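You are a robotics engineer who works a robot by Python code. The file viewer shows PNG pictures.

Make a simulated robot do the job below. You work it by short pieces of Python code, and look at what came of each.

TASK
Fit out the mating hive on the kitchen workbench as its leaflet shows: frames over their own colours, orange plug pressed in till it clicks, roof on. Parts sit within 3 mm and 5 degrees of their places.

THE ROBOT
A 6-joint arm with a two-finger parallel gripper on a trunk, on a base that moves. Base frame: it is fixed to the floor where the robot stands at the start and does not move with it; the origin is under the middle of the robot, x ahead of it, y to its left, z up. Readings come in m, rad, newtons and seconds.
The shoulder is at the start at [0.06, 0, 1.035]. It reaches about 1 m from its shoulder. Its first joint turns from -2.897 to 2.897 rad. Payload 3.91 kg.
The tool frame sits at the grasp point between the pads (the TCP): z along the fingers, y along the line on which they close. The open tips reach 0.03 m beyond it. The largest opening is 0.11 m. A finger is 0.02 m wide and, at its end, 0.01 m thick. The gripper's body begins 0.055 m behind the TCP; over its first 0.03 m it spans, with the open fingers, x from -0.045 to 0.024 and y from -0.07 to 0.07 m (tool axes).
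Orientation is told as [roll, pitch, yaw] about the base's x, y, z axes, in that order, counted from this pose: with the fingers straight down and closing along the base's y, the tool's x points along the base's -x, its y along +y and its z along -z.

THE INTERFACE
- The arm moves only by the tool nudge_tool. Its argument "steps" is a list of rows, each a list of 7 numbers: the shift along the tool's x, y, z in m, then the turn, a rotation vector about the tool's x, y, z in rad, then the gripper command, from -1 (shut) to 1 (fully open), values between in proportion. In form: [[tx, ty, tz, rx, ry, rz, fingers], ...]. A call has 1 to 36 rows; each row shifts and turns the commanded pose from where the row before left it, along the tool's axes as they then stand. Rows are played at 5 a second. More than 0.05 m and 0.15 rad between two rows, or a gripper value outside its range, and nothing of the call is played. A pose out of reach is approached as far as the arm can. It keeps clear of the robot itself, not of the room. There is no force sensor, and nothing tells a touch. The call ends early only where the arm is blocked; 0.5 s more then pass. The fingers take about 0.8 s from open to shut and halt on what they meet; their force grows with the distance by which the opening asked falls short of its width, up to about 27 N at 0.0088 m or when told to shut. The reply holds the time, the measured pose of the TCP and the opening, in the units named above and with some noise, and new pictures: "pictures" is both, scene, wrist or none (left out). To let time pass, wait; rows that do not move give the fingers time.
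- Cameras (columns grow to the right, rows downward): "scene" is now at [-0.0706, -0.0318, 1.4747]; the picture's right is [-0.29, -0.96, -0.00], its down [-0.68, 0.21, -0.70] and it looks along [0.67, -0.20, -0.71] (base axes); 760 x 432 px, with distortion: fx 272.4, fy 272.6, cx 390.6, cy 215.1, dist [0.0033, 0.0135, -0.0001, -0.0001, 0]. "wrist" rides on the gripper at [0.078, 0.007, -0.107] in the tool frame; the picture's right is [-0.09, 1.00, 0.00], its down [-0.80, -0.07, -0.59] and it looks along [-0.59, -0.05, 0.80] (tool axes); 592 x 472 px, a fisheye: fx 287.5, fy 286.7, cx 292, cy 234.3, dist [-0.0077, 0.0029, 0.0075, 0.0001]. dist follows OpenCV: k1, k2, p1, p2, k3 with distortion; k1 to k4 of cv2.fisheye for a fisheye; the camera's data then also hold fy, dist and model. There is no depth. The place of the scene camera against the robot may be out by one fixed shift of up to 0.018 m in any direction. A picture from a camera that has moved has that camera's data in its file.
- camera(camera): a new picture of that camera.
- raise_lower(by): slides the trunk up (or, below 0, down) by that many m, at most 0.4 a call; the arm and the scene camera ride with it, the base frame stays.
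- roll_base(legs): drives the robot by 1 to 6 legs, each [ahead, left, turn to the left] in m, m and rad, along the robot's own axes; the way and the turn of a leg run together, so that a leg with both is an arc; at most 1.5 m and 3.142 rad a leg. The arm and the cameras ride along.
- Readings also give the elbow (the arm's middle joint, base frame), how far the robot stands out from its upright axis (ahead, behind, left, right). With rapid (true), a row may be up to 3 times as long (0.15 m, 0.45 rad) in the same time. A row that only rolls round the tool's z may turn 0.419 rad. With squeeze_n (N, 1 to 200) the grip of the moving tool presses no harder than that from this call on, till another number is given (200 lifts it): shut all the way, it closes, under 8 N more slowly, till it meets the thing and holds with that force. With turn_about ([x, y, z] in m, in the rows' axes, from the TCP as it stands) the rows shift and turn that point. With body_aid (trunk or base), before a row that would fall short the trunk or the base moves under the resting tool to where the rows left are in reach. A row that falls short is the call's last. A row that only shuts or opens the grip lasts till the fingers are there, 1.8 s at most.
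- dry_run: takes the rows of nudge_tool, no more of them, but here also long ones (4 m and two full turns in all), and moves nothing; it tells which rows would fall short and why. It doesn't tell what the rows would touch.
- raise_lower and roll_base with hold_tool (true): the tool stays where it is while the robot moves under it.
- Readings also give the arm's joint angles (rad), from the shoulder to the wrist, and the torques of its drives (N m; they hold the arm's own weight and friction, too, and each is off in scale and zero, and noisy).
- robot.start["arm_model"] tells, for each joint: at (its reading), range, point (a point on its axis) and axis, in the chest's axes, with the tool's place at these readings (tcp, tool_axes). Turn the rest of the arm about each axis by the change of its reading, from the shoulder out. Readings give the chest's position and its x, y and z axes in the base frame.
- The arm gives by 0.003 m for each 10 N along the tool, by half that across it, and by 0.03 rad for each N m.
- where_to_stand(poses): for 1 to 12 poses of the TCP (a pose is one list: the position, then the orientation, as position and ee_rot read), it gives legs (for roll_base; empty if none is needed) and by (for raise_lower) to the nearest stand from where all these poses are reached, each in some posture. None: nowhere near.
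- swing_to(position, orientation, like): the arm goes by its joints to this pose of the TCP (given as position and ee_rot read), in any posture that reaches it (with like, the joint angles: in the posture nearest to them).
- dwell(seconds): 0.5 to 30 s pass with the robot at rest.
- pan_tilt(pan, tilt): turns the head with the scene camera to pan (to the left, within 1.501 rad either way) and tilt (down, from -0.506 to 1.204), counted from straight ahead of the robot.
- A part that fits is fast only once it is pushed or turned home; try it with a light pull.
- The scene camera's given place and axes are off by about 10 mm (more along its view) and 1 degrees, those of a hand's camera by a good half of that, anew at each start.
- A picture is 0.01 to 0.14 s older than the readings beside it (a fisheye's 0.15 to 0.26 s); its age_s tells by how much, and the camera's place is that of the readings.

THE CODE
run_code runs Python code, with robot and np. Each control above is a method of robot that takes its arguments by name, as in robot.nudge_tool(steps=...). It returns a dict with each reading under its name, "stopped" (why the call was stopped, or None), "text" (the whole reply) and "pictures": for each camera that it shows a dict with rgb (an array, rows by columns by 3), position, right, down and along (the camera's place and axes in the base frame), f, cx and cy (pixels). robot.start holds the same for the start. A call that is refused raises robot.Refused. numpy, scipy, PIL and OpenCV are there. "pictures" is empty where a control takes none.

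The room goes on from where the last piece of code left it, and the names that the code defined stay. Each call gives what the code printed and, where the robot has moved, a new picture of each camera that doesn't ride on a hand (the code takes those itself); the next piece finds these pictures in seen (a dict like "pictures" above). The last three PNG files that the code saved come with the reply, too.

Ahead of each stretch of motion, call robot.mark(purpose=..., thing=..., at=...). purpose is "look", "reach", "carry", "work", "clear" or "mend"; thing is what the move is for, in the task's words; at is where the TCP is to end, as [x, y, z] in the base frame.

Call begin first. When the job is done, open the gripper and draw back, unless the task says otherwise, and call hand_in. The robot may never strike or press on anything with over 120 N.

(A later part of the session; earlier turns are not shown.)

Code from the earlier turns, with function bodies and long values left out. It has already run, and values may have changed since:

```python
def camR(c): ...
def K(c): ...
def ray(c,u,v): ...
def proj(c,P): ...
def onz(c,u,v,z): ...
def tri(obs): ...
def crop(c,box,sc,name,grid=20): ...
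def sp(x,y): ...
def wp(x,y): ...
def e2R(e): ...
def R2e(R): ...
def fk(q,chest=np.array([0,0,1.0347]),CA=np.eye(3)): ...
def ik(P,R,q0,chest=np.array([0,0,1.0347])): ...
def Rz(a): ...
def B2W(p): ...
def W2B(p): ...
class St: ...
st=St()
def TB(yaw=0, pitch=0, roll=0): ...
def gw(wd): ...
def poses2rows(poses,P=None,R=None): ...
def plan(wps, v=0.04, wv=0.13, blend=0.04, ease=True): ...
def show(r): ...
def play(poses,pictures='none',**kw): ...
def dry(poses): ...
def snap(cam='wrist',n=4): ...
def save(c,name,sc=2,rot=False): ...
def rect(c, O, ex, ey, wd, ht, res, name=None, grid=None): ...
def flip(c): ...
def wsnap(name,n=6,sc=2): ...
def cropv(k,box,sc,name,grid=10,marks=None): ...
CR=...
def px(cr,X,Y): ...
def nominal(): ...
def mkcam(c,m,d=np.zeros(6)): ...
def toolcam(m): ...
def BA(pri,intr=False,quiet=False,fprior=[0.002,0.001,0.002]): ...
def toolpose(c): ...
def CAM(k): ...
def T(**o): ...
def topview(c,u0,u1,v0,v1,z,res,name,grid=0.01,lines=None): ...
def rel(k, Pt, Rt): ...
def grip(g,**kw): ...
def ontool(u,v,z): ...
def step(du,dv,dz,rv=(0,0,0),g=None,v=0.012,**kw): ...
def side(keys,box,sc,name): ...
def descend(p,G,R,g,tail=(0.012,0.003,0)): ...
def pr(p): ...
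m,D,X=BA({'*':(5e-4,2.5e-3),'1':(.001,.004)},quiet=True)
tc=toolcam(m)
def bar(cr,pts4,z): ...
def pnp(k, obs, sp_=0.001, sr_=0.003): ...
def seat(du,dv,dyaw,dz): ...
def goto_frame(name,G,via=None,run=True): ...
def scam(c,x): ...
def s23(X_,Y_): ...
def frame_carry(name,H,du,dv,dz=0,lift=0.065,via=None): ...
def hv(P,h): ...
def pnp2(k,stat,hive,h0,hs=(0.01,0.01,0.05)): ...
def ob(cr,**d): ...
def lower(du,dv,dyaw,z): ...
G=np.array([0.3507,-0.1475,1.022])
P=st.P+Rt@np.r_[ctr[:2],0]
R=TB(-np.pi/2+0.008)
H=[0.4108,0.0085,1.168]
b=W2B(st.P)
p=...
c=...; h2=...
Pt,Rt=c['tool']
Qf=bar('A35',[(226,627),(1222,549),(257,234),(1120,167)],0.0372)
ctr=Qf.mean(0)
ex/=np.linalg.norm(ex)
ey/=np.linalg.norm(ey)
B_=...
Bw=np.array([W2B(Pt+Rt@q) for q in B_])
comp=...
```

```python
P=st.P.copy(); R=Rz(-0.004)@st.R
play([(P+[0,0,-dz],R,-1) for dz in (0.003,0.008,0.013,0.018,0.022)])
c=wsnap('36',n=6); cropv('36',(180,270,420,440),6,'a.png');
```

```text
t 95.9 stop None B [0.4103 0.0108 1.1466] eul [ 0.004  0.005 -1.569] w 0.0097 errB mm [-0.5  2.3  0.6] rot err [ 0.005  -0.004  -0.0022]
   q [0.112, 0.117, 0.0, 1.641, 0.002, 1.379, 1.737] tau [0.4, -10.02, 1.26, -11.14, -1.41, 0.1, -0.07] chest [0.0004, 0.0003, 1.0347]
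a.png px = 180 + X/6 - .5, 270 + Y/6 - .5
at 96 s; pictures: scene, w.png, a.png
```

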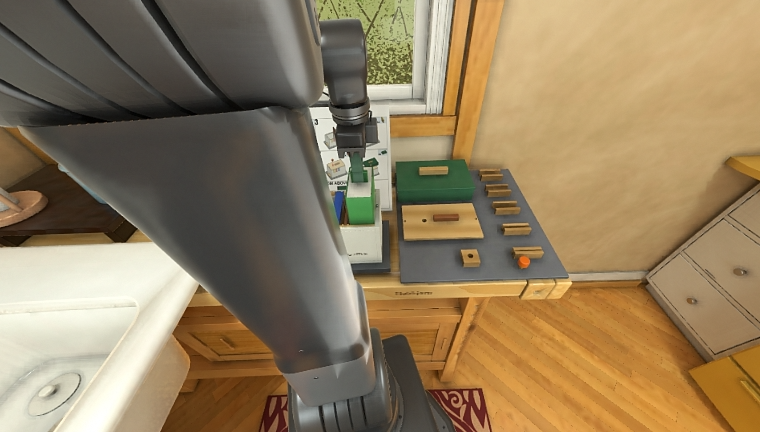

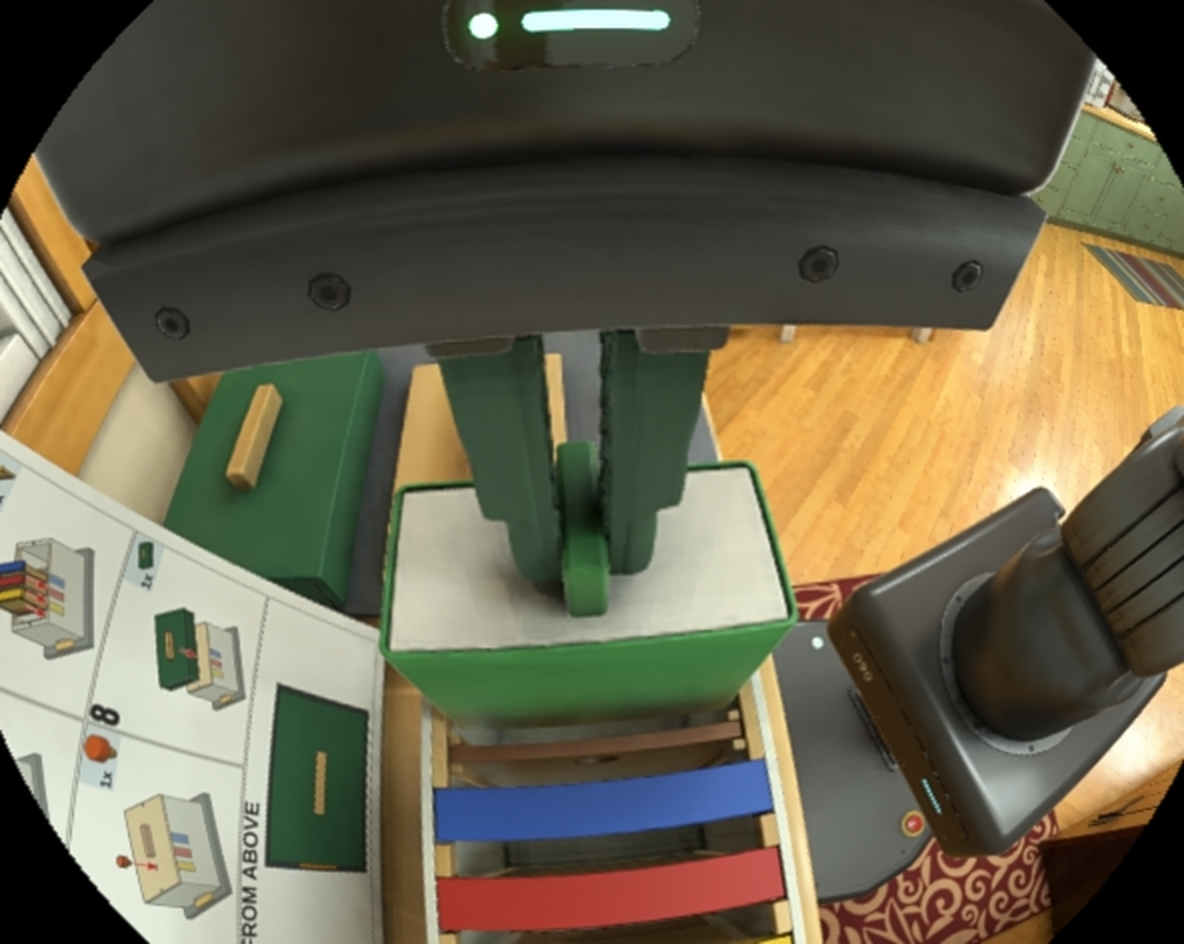

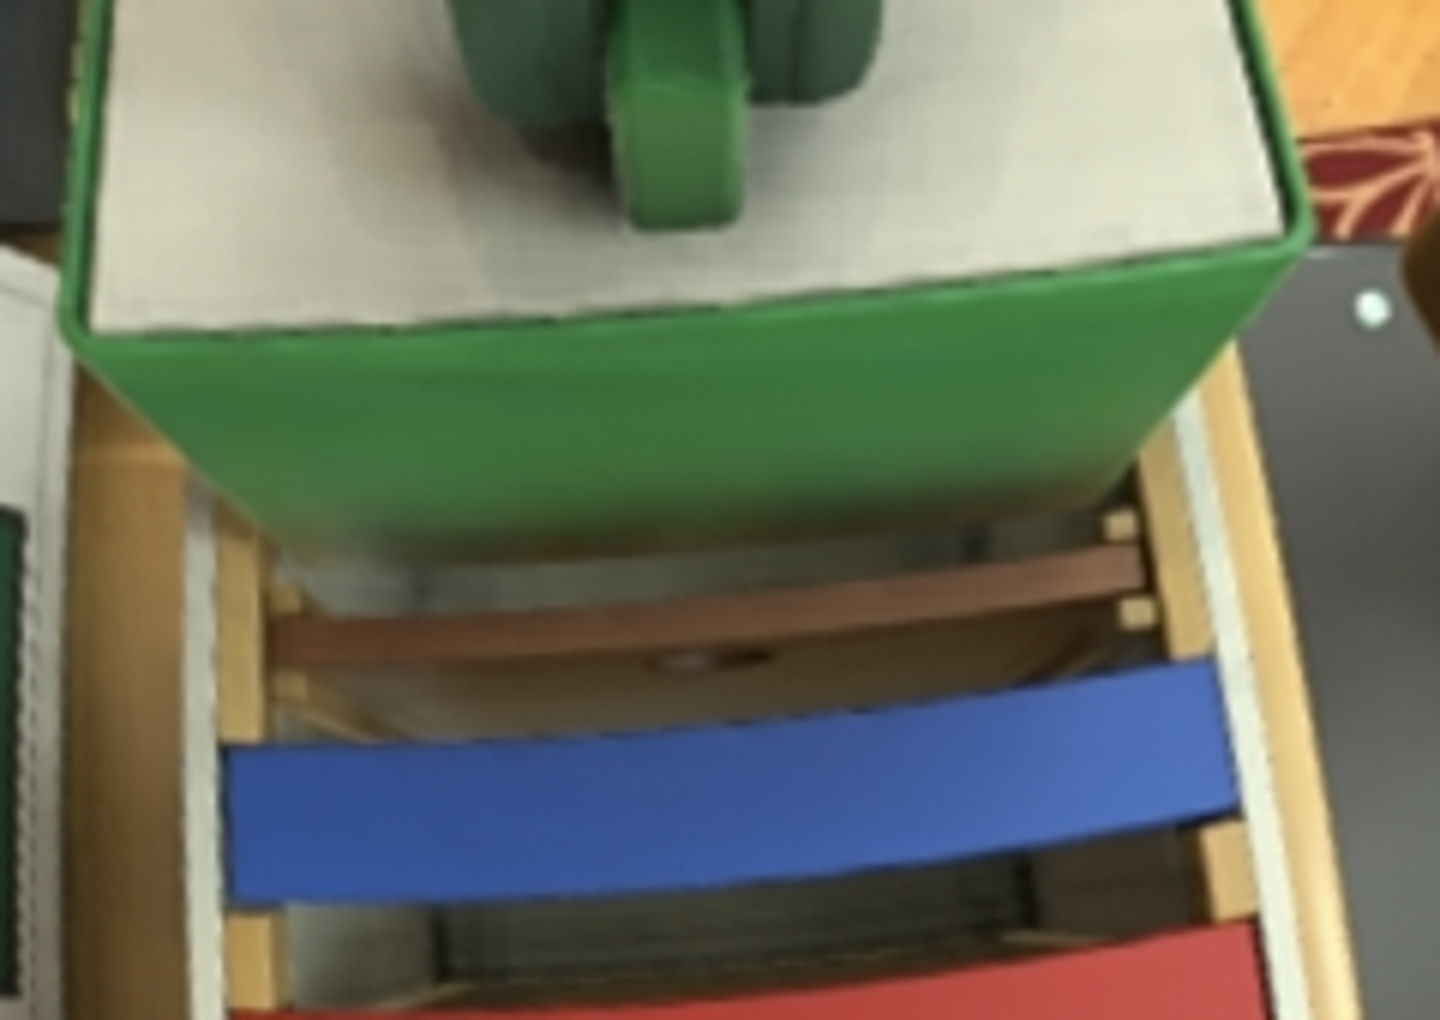

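```python
P=st.P+B2W([-0.0005,0.0004,0]); P[2]=1.0412
play(plan([(P+[0,0,0.003],st.R,-1)],v=0.018)+[(P,st.R,-1)])
c=wsnap('37',n=6); cropv('37',(150,170,450,440),5,'a.png');
```

```text
t 98.0 stop None B [0.41   0.0117 1.0427] eul [ 0.002  0.003 -1.571] w 0.0097 errB mm [-0.3  2.8  1.5] rot err [ 0.003  -0.002  -0.0042]
   q [0.11, 0.241, 0.0, 1.833, 0.002, 1.066, 1.738] tau [0.43, -12.38, 1.27, -8.82, -1.28, -0.15, -0.08] chest [0.0006, 0.0003, 1.0347]
a.png px = 150 + X/5 - .5, 170 + Y/5 - .5
at 98 s; pictures: scene, w.png, a.png
```

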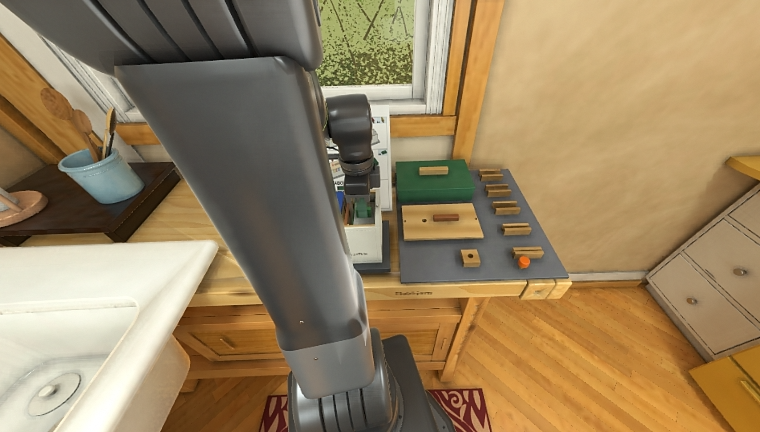

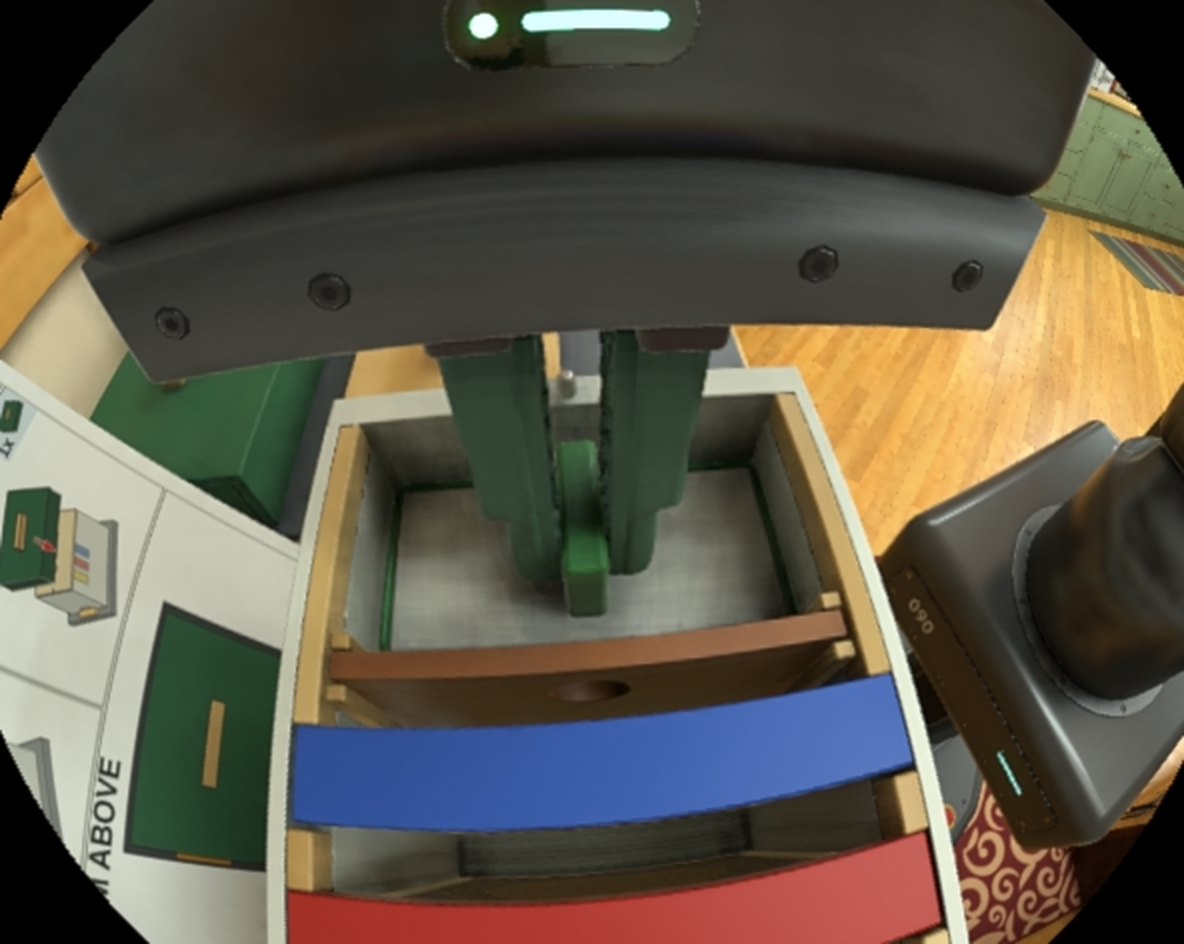

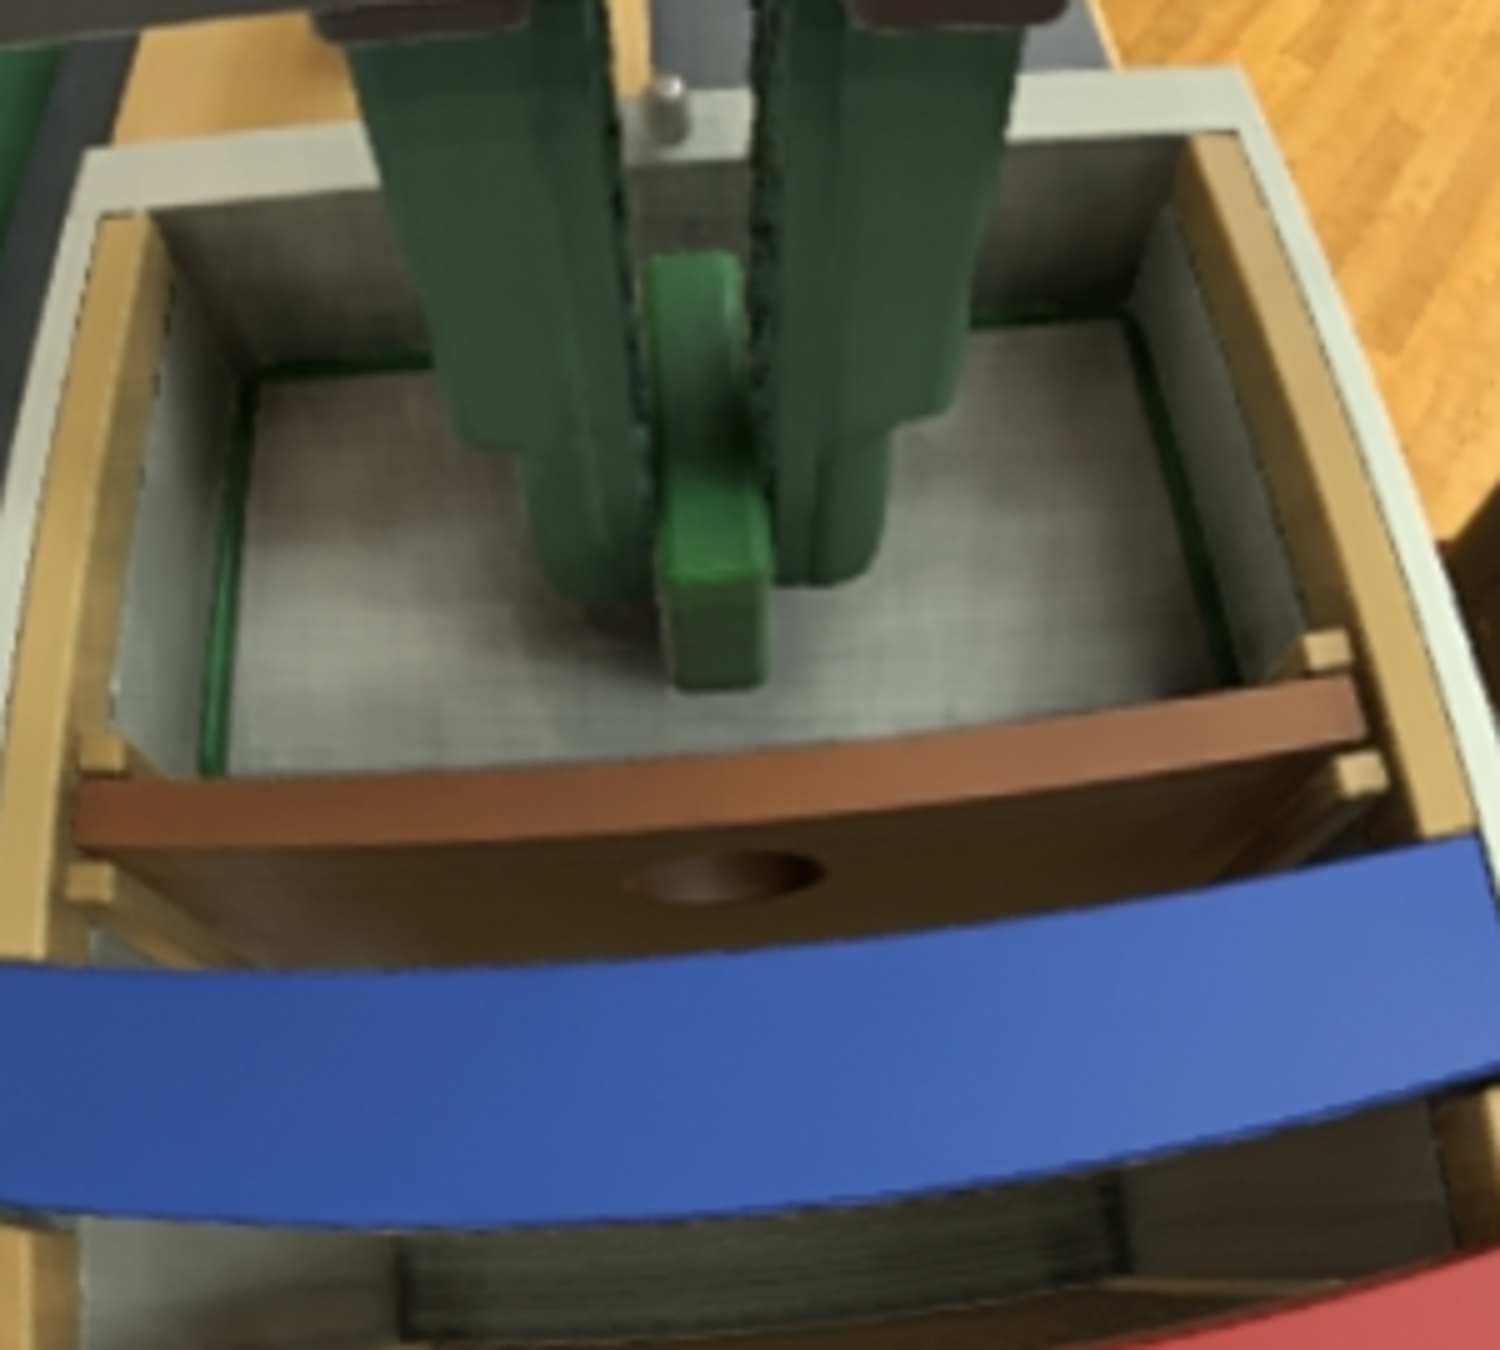

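```python
play([(st.P+[0,0,-0.0015],st.R,-1)])
robot.mark(purpose='clear',thing='feeder',at=list(map(float,st.P+[0,0,0.06])))
grip(gw(0.036)); c=wsnap('38',n=6); side(['37','38'],(180,170,420,400),3,'a.png')
print('handle',T(A1=(441,795),B3=(397,684),A2=(882,1105)),T(A1=(702,781),B3=(560,659),A2=(1092,988)),T(A1=(708,828),B3=(572,683),A2=(1120,1020)),T(A1=(442,843),B3=(411,712),A2=(908,1147)),sep='\n')
print('roof handle',T(A1=(323,223),A2=(446,508),B8=(198,167)),T(A1=(612,224),A2=(712,428),B8=(390,173)),T(A1=(618,255),A2=(738,458),B8=(406,202)),T(A1=(324,256),A2=(472,545),B8=(213,203)),sep='\n')
print('roof',T(A1=(99,133),B8=(80,88)),T(A2=(718,312),B8=(398,96)),T(A1=(82,578),A2=(268,1026)),sep='\n')
for n in ['bBL','bBR','bFR','bFL','bLh','bMh','bRh','rFR','rFL','plug']: print(n,W2B(X[n]))
```

```text
t 98.3 stop None B [0.4099 0.0116 1.0427] eul [ 0.004  0.003 -1.569] w 0.0097 errB mm [-0.4  2.7  3. ] rot err [ 0.003  -0.004  -0.0022]
   q [0.11, 0.241, 0.0, 1.833, 0.002, 1.065, 1.738] tau [0.85, -10.19, 1.27, -7.87, -1.15, 0.03, -0.07] chest [0.0005, 0.0003, 1.0347]
t 99.1 stop None B [0.4101 0.0108 1.0402] eul [ 0.002  0.003 -1.569] w 0.0358 errB mm [-0.2  1.9  0.5] rot err [ 0.003  -0.002  -0.0022]
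   q [0.108, 0.243, 0.0, 1.834, 0.002, 1.061, 1.74] tau [1.12, -10.42, 1.22, -7.71, -0.83, 0.0, -0.14] chest [0.0003, 0.0003, 1.0347]
None px = 180 + X/3 - .5, 170 + Y/3 - .5
None px = 180 + X/3 - .5, 170 + Y/3 - .5
handle
(array([ 0.4845, -0.1713,  0.9289]), [[-0.0, -0.2], [0.6, -0.1], [-0.5, 0.4]])
(array([ 0.4844, -0.2391,  0.9291]), [[-0.0, 0.0], [0.3, -0.1], [-0.3, 0.1]])
(array([ 0.4737, -0.2393,  0.9284]), [[0.0, -1.6], [0.5, 1.2], [-0.3, 0.6]])
(array([ 0.4731, -0.1709,  0.9286]), [[0.1, -1.5], [0.3, 1.2], [-0.2, 0.4]])
roof handle
(array([ 0.6546, -0.1459,  0.9692]), [[-0.0, -0.1], [-0.0, -0.2], [0.0, 0.2]])
(array([ 0.6565, -0.2352,  0.9679]), [[-0.0, -0.1], [-0.0, -0.0], [0.0, 0.1]])
(array([ 0.6442, -0.2351,  0.9666]), [[0.0, -0.2], [-0.0, 0.1], [0.0, 0.1]])
(array([ 0.6417, -0.1457,  0.9673]), [[0.0, 0.1], [-0.2, 0.1], [0.1, -0.2]])
roof
(array([ 0.6476, -0.0799,  1.0064]), [[-0.0, 0.6], [-0.0, -0.6]])
(array([ 0.7176, -0.2951,  0.9523]), [[0.1, 0.1], [-0.1, -0.2]])
(array([ 0.576 , -0.0775,  0.8962]), [[0.1, -0.3], [0.0, 0.4]])
bBL [ 0.5423 -0.0861  0.9136]
bBR [ 0.5438 -0.2965  0.9125]
bFR [ 0.4137 -0.2966  0.9114]
bFL [ 0.4136 -0.0862  0.9125]
bLh [ 0.4781 -0.0915  0.9128]
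bMh [ 0.4784 -0.1462  0.9125]
bRh [ 0.4792 -0.2913  0.9123]
rFR [ 0.5768 -0.3064  0.9437]
rFL [ 0.5749 -0.0768  0.9437]
plug [ 0.3255 -0.3677  0.9241]
at 99 s; pictures: scene, w.png, a.png
```

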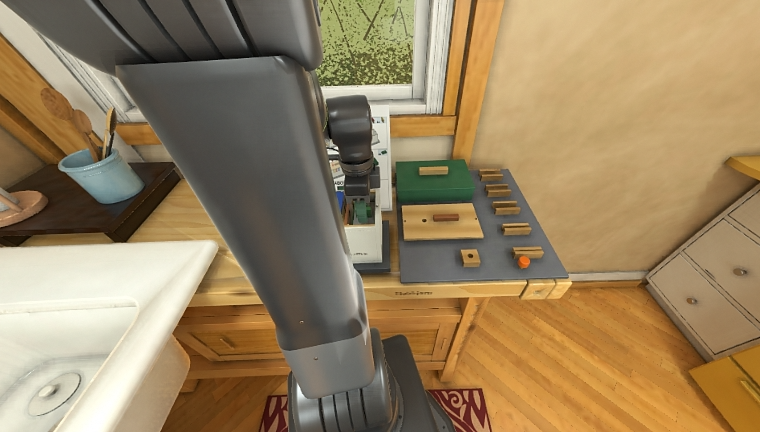

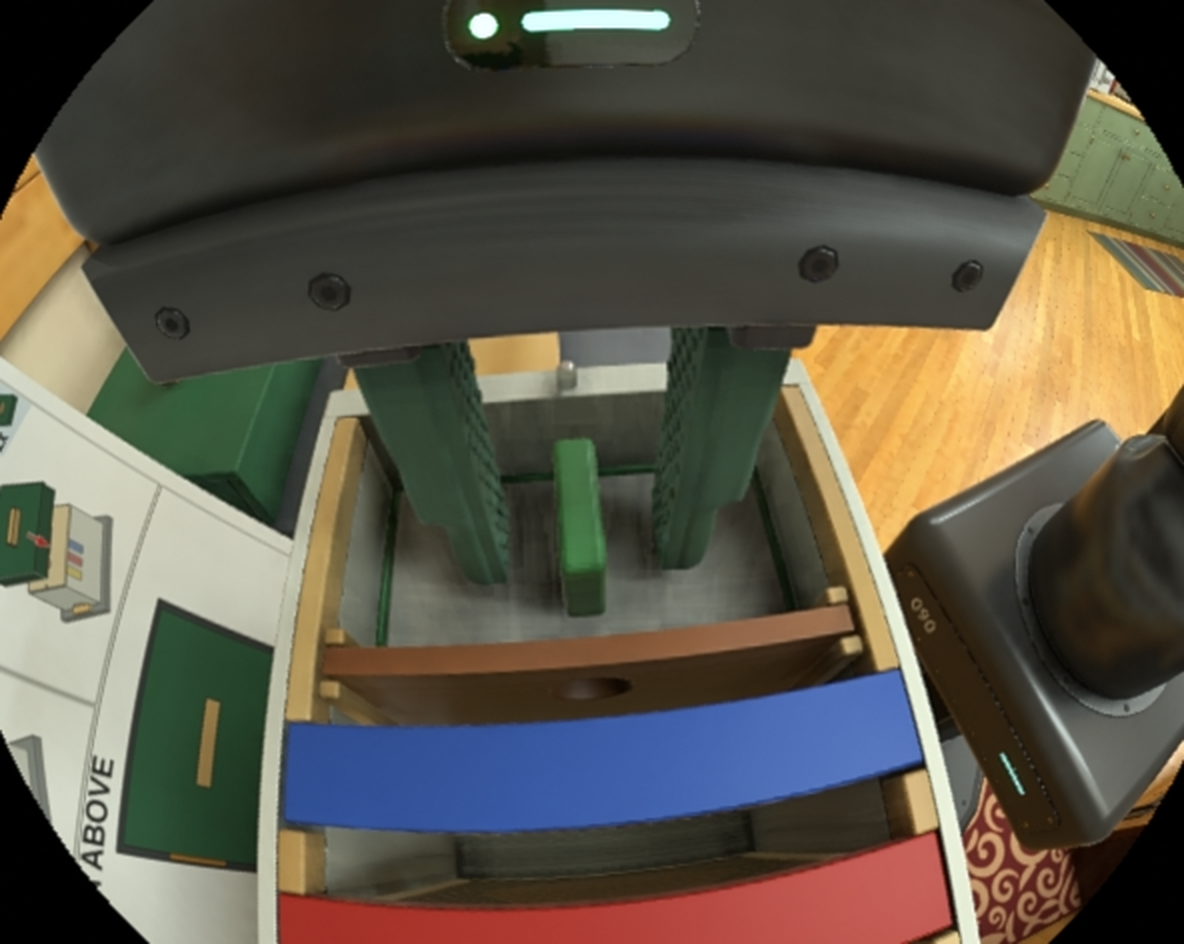

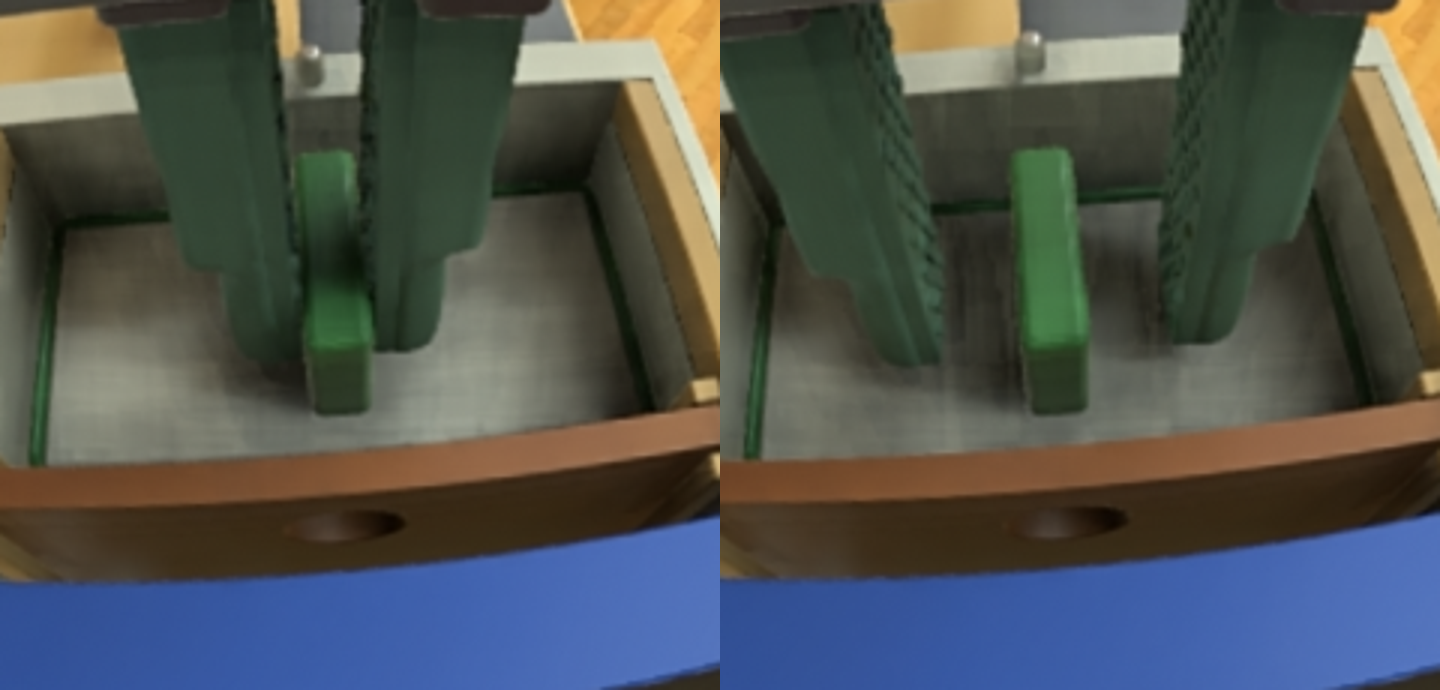

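```python
print(proj(tc,[[0.0935,0,0.0335],[0.091,0,0.0335],[0.1,0,0.0335],[-0.108,0,0.0335]]))
R=TB(-np.pi/2+0.008); G=np.array([0.4792,-0.1845,0.9445]); b=W2B(st.P); g=st.g
first=[(B2W(b+[0,0,dz]),st.R,g) for dz in (0.008,0.028,0.052)]
sv=st.P.copy(); st.P=first[-1][0]
p=plan([(B2W(b+[0.008,-0.03,0.068]),R,g),(B2W([0.472,-0.172,1.09]),R,g),(B2W([G[0],G[1],1.03]),R,g),(B2W(G),R,g)],blend=0.03)
st.P=sv; p=first+descend(p,G,R,g); pr(p)
robot.mark(purpose='reach',thing='crown board',at=list(map(float,B2W(G))))
play(p); c=wsnap('39'); 
```

```text
[[309.3032 467.2782]
 [308.7312 461.8594]
 [310.7912 481.2439]
 [280.6671 148.147 ]]
[[ 0.4103  0.0089  1.0477 -1.5668  0.036 ]
 [ 0.4103  0.0089  1.0677 -1.5668  0.036 ]
 [ 0.4103  0.0089  1.0917 -1.5668  0.036 ]
 [ 0.4144 -0.0065  1.0999 -1.5647  0.036 ]
 [ 0.4245 -0.0386  1.1056 -1.5628  0.036 ]
 [ 0.4365 -0.0721  1.1017 -1.5628  0.036 ]
 [ 0.4484 -0.1056  1.0978 -1.5628  0.036 ]
 [ 0.4603 -0.1391  1.0939 -1.5628  0.036 ]
 [ 0.4705 -0.1668  1.0832 -1.5628  0.036 ]
 [ 0.4762 -0.1793  1.0546 -1.5628  0.036 ]
 [ 0.4788 -0.1839  1.0195 -1.5628  0.036 ]
 [ 0.4792 -0.1845  0.9838 -1.5628  0.036 ]
 [ 0.4792 -0.1845  0.9565 -1.5628  0.036 ]
 [ 0.4792 -0.1845  0.9475 -1.5628  0.036 ]
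 [ 0.4792 -0.1845  0.9445 -1.5628  0.036 ]]
t 102.9 stop None B [ 0.4794 -0.1807  0.944 ] eul [-0.001 -0.002 -1.559] w 0.0358 errB mm [ 0.2  3.8 -0.5] rot err [-0.002   0.001   0.0038]
   q [0.578, 0.62, 0.0, 1.623, -0.003, 0.897, 1.265] tau [0.85, -18.59, 1.26, -6.81, -0.81, 0.07, -0.1] chest [0.0016, -0.0022, 1.035]
at 103 s; pictures: scene, w.png
```

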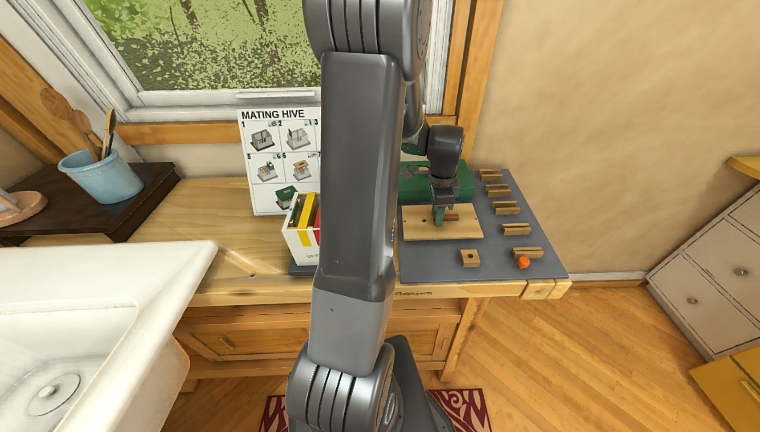

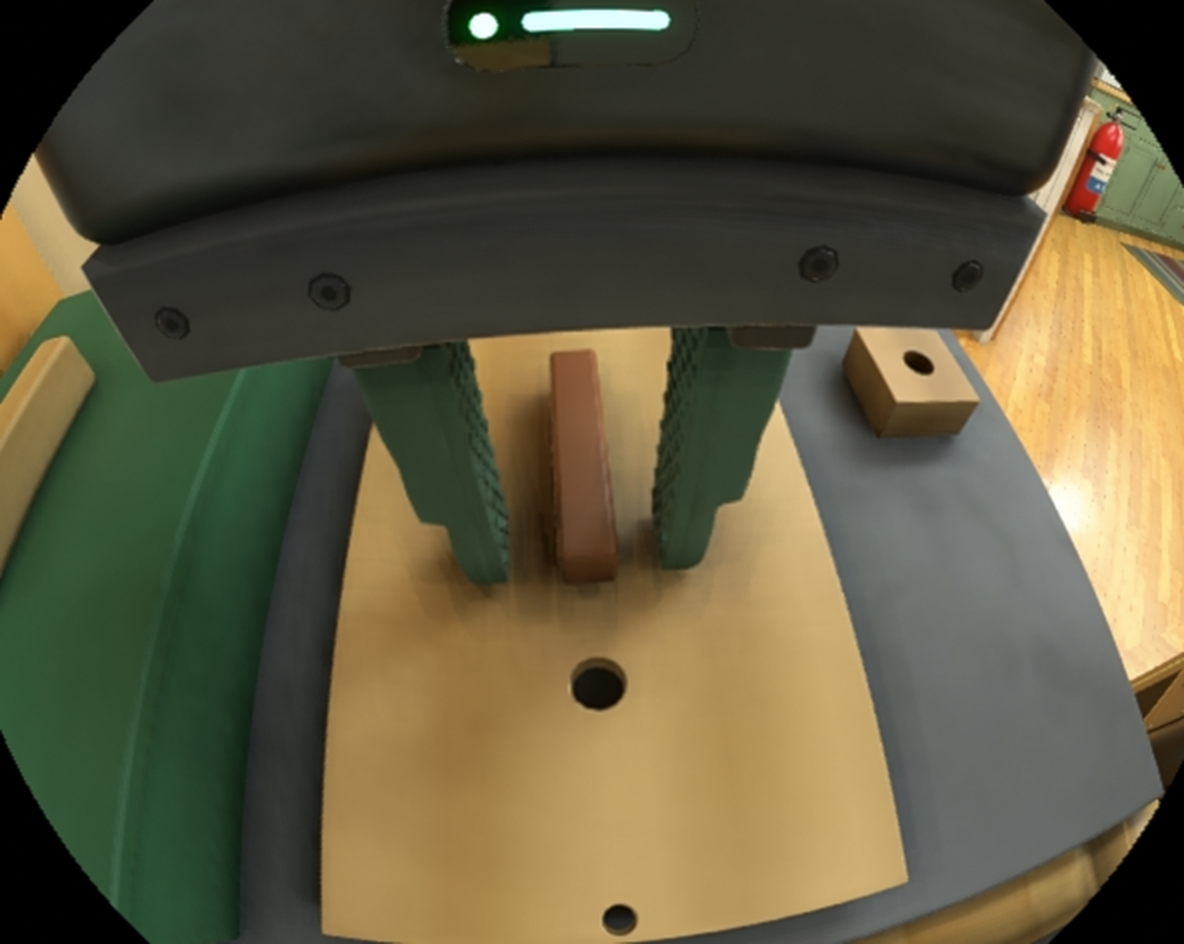

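```python
CR['F39']=('39',0,0,2)
c=pnp('39',ob('F39',bLh=(619.5,919),bMh=(598.5,684.5),bBL=(322,934),bFL=(908,881),blk=(919,362)))
Pt,Rt=c['tool']
for n in ['bLh','bMh','bRh']: print(n,Rt.T@(X[n]-Pt))
print([ontool(*px('F39',*xy)[1:],Pt[2]-0.929) for xy in [(551,351),(596,349),(560,556),(615,552)]])
cropv('35',(0,220,200,472),6,'a.png'); cropv('37',(0,220,200,472),6,'b.png'); cropv('29',(340,150,450,270),10,'c.png');
```

```text
pnp 39 tool [ 0.4796 -0.1814  0.9455] [ 0.0012  0.0011 -1.5577] res [ 0.3  0.4 -0.2 -1.4  0.2 -0.3  0.2  0.9 -0.7  0.2]
bLh [ 0.0898 -0.0004  0.0328]
bMh [ 0.0351 -0.0008  0.033 ]
bRh [-0.1099 -0.0019  0.0331]
[array([-0.0574,  0.0048,  0.0165]), array([-0.0571, -0.0084,  0.0165]), array([0.0105, 0.0054, 0.0165]), array([ 0.0105, -0.0068,  0.0165])]
a.png px = 0 + X/6 - .5, 220 + Y/6 - .5
b.png px = 0 + X/6 - .5, 220 + Y/6 - .5
c.png px = 340 + X/10 - .5, 150 + Y/10 - .5
at 103 s; pictures: a.png, b.png, c.png
```

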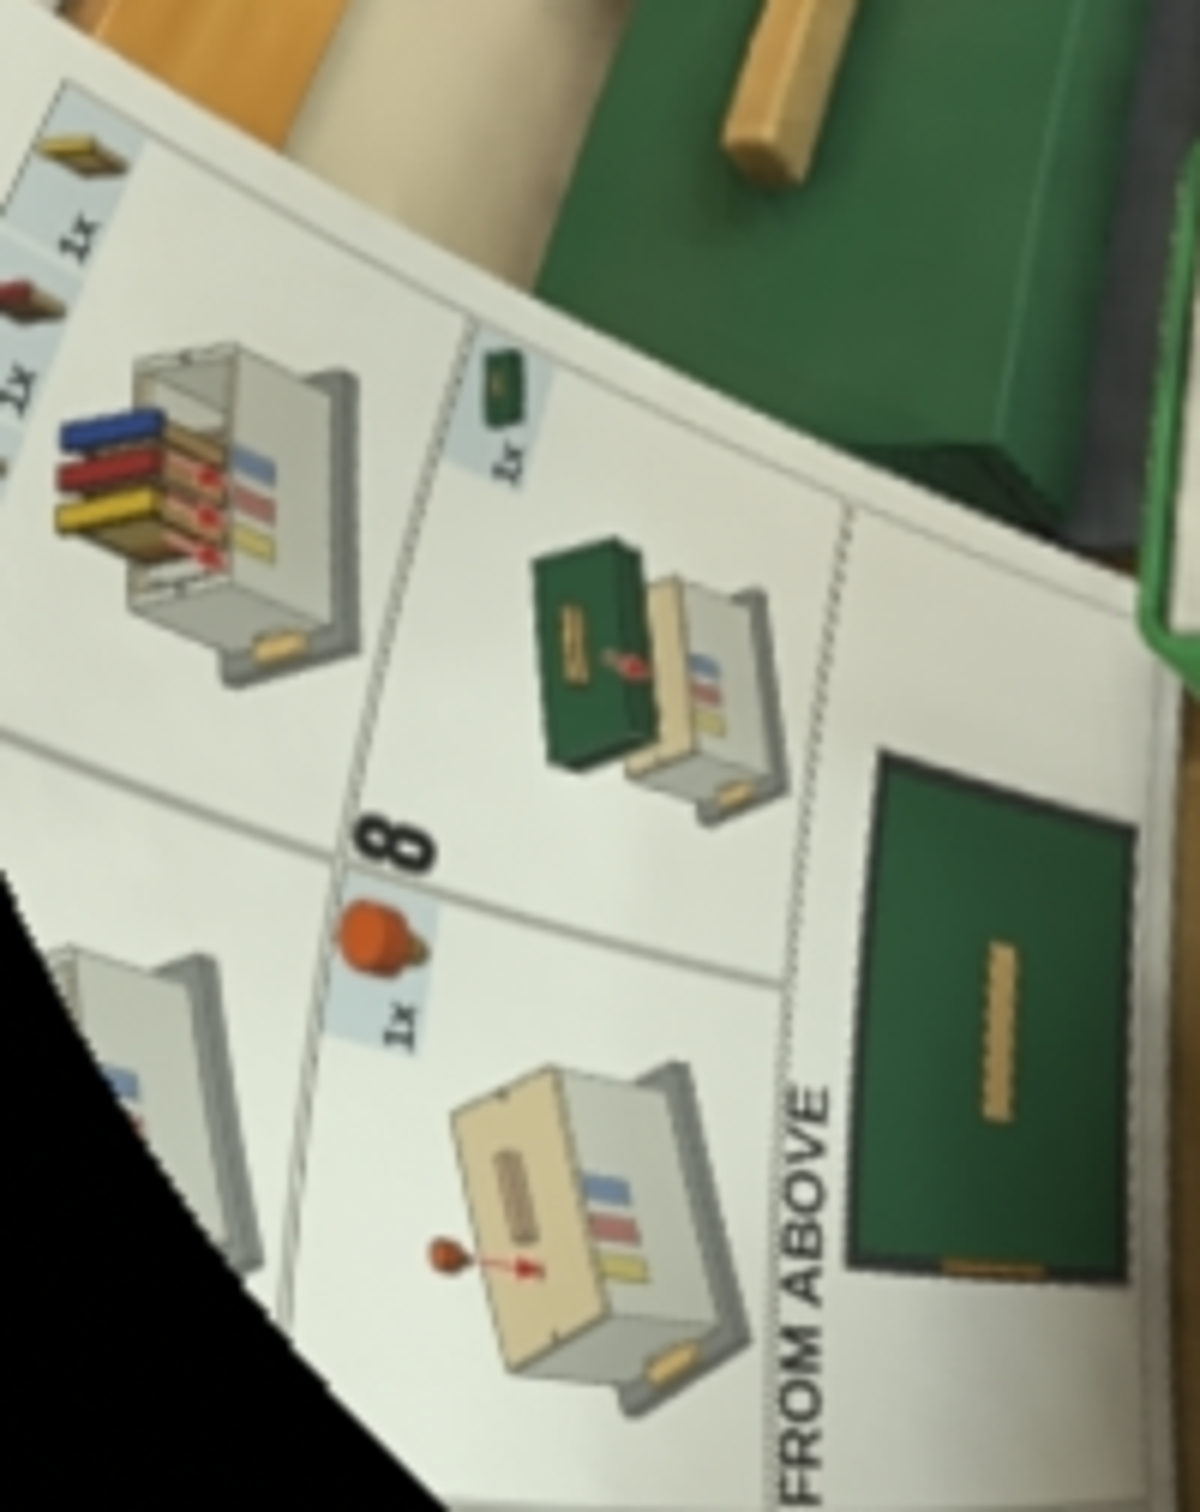

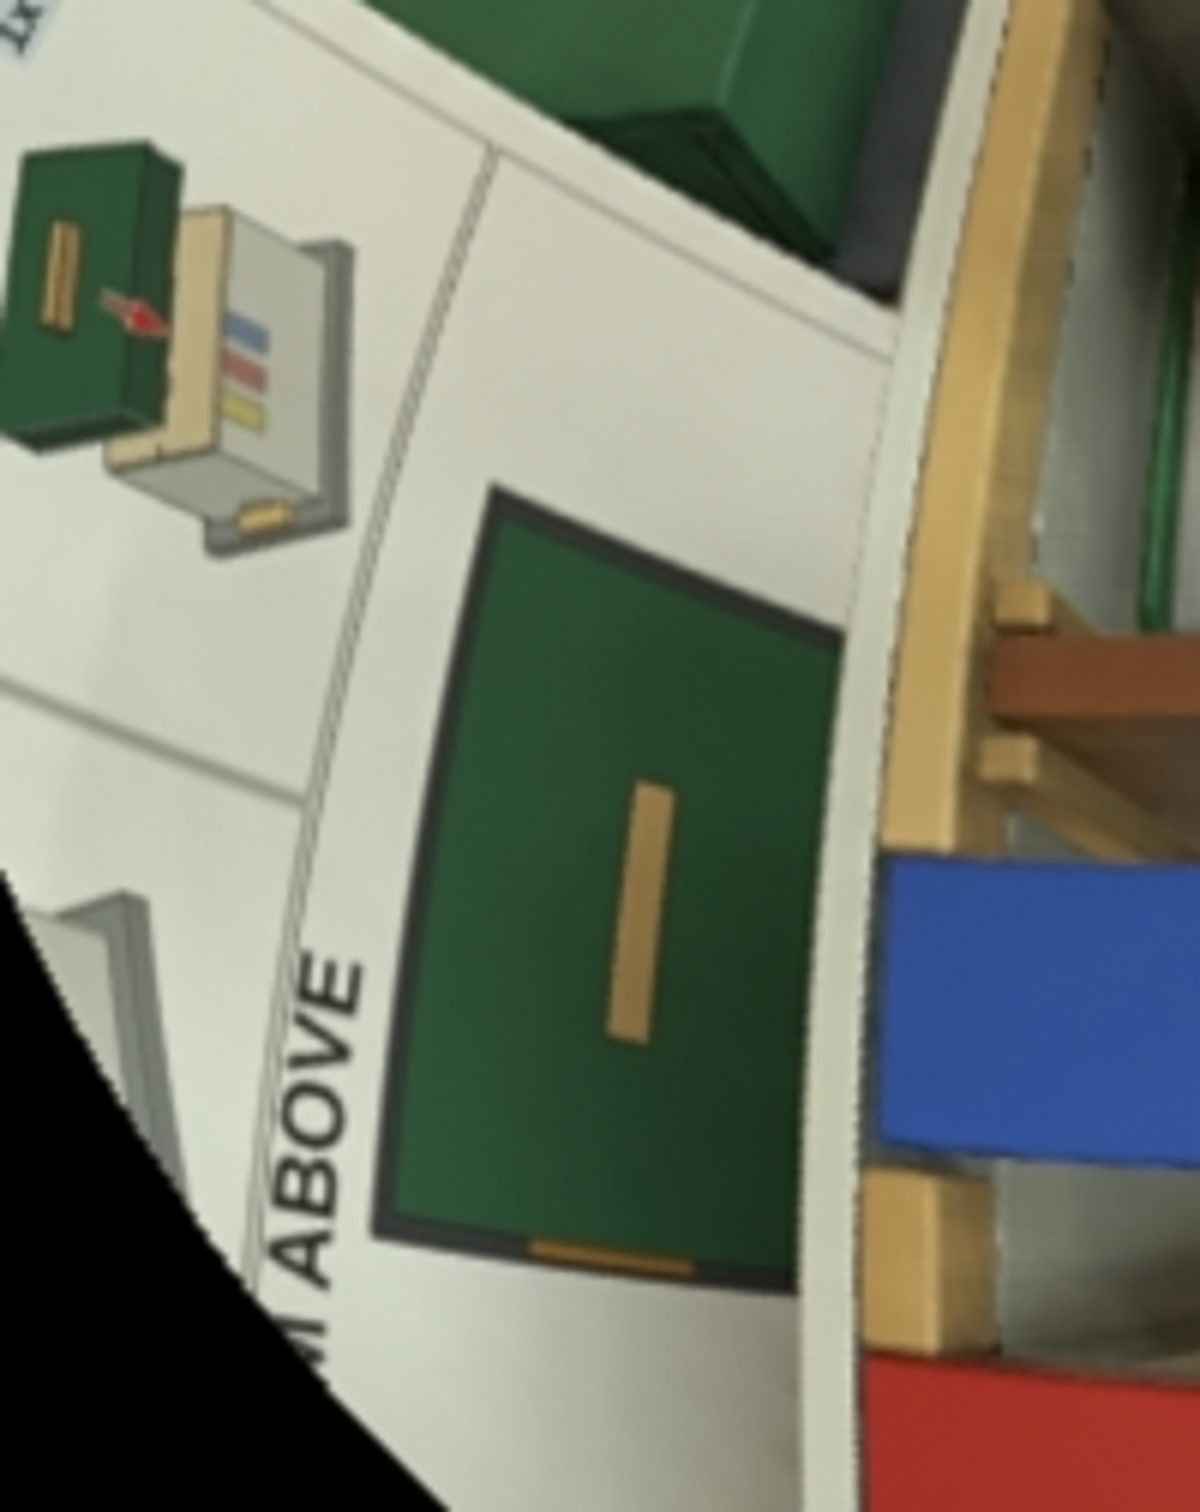

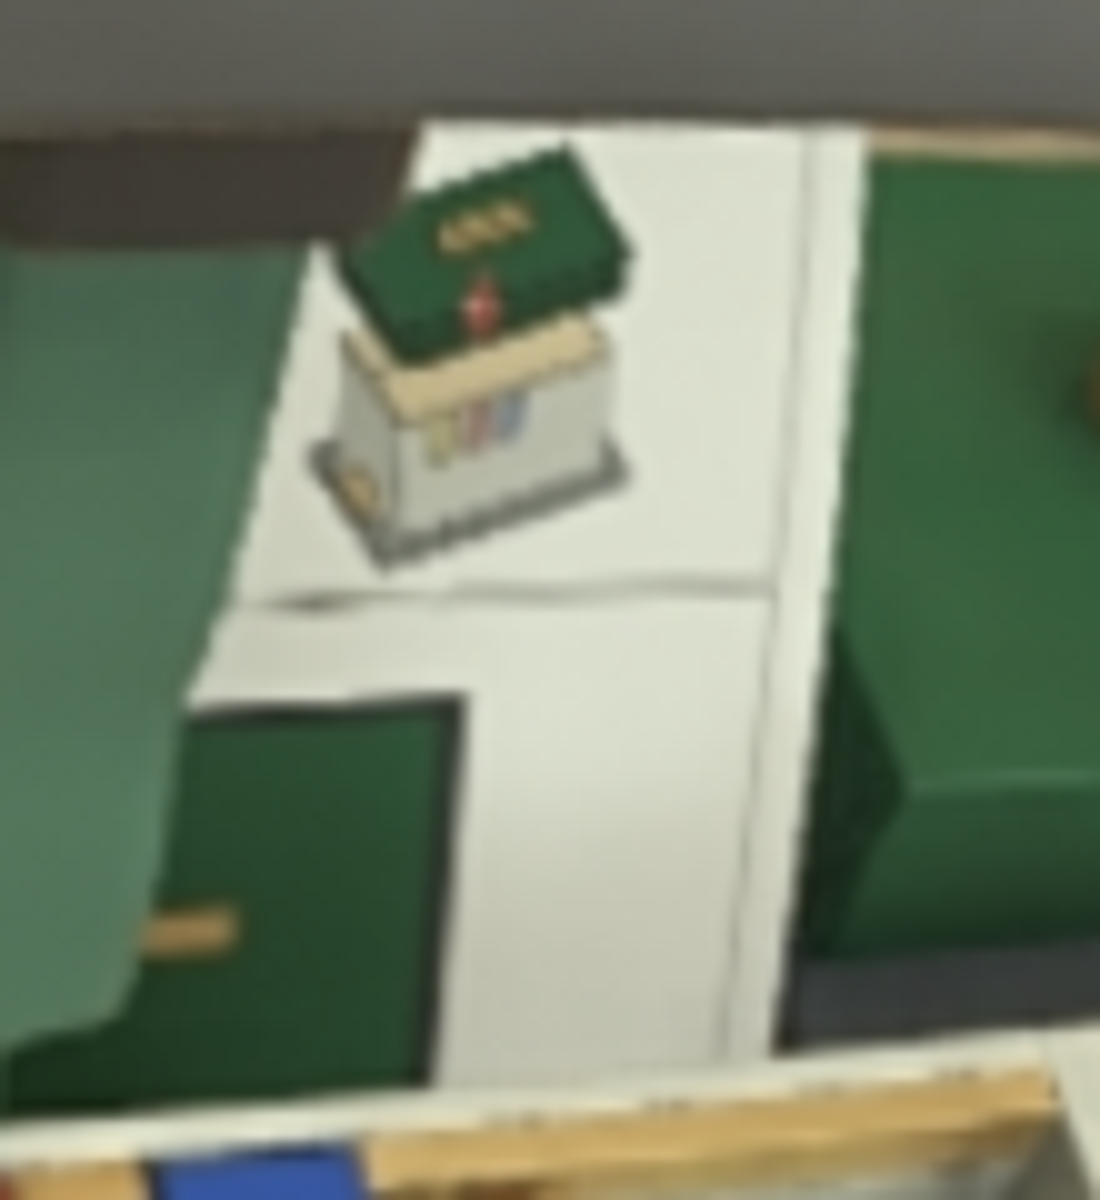

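```python
P=st.P+B2W([-0.001,0,0]); play([(P,st.R,gw(0.024)),(P,st.R,-1.0)]); assert 0.008<st.last['gripper_width']<0.015
R=TB(-np.pi/2+0.007); H=[0.4115,0.0842,1.083]; b=W2B(st.P)
robot.mark(purpose='carry',thing='crown board',at=list(map(float,B2W([H[0],H[1],1.072]))))
p=plan([(B2W(b+[0,0,0.04]),st.R,-1),(B2W([0.455,-0.178,1.108]),R,-1),(B2W([0.413,0.06,1.108]),R,-1),(B2W([H[0],H[1],1.092]),R,-1)],blend=0.035,v=0.036)+[(B2W([H[0],H[1],1.086]),R,-1),(B2W(H),R,-1)]; pr(p)
play(p); c=wsnap('40',n=10); cropv('40',(280,430,340,472),20,'a.png'); S40=snap('scene',n=8); cropv(S40,(310,160,410,290),9,'b.png');
```

```text
t 104.1 stop None B [ 0.4788 -0.1814  0.9458] eul [-0.002 -0.002 -1.559] w 0.0135 errB mm [0.6 3.1 1.3] rot err [-0.002   0.002   0.0038]
   q [0.578, 0.616, 0.0, 1.625, -0.003, 0.899, 1.264] tau [0.73, -18.57, 1.36, -6.63, -0.83, -0.02, -0.11] chest [0.0017, -0.0022, 1.035]
[[ 0.4782 -0.1845  0.9618 -1.5628  0.    ]
 [ 0.4758 -0.1838  0.9962 -1.5629  0.    ]
 [ 0.4696 -0.1821  1.0303 -1.5632  0.    ]
 [ 0.4632 -0.1803  1.0643 -1.5634  0.    ]
 [ 0.4569 -0.1743  1.0939 -1.5637  0.    ]
 [ 0.4507 -0.1529  1.1073 -1.5638  0.    ]
 [ 0.4447 -0.1195  1.108  -1.5638  0.    ]
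 [ 0.4387 -0.0854  1.108  -1.5638  0.    ]
 [ 0.4326 -0.0513  1.108  -1.5638  0.    ]
 [ 0.4266 -0.0172  1.108  -1.5638  0.    ]
 [ 0.4206  0.017   1.108  -1.5638  0.    ]
 [ 0.4146  0.051   1.1077 -1.5638  0.    ]
 [ 0.4121  0.0741  1.0987 -1.5638  0.    ]
 [ 0.4115  0.0842  1.092  -1.5638  0.    ]
 [ 0.4115  0.0842  1.086  -1.5638  0.    ]
 [ 0.4115  0.0842  1.083  -1.5638  0.    ]]
t 108.2 stop None B [0.4106 0.0859 1.084 ] eul [-0.001 -0.002 -1.559] w 0.0134 errB mm [-0.9  1.7  1. ] rot err [-0.002   0.001   0.0048]
   q [-0.098, 0.201, 0.0, 1.744, -0.002, 1.197, 1.939] tau [1.08, -9.75, 1.2, -8.56, -0.97, -0.02, -0.13] chest [-0.0004, -0.0003, 1.0351]
a.png px = 280 + X/20 - .5, 430 + Y/20 - .5
b.png px = 310 + X/9 - .5, 160 + Y/9 - .5
at 108 s; pictures: scene, w.png, a.png, b.png
```

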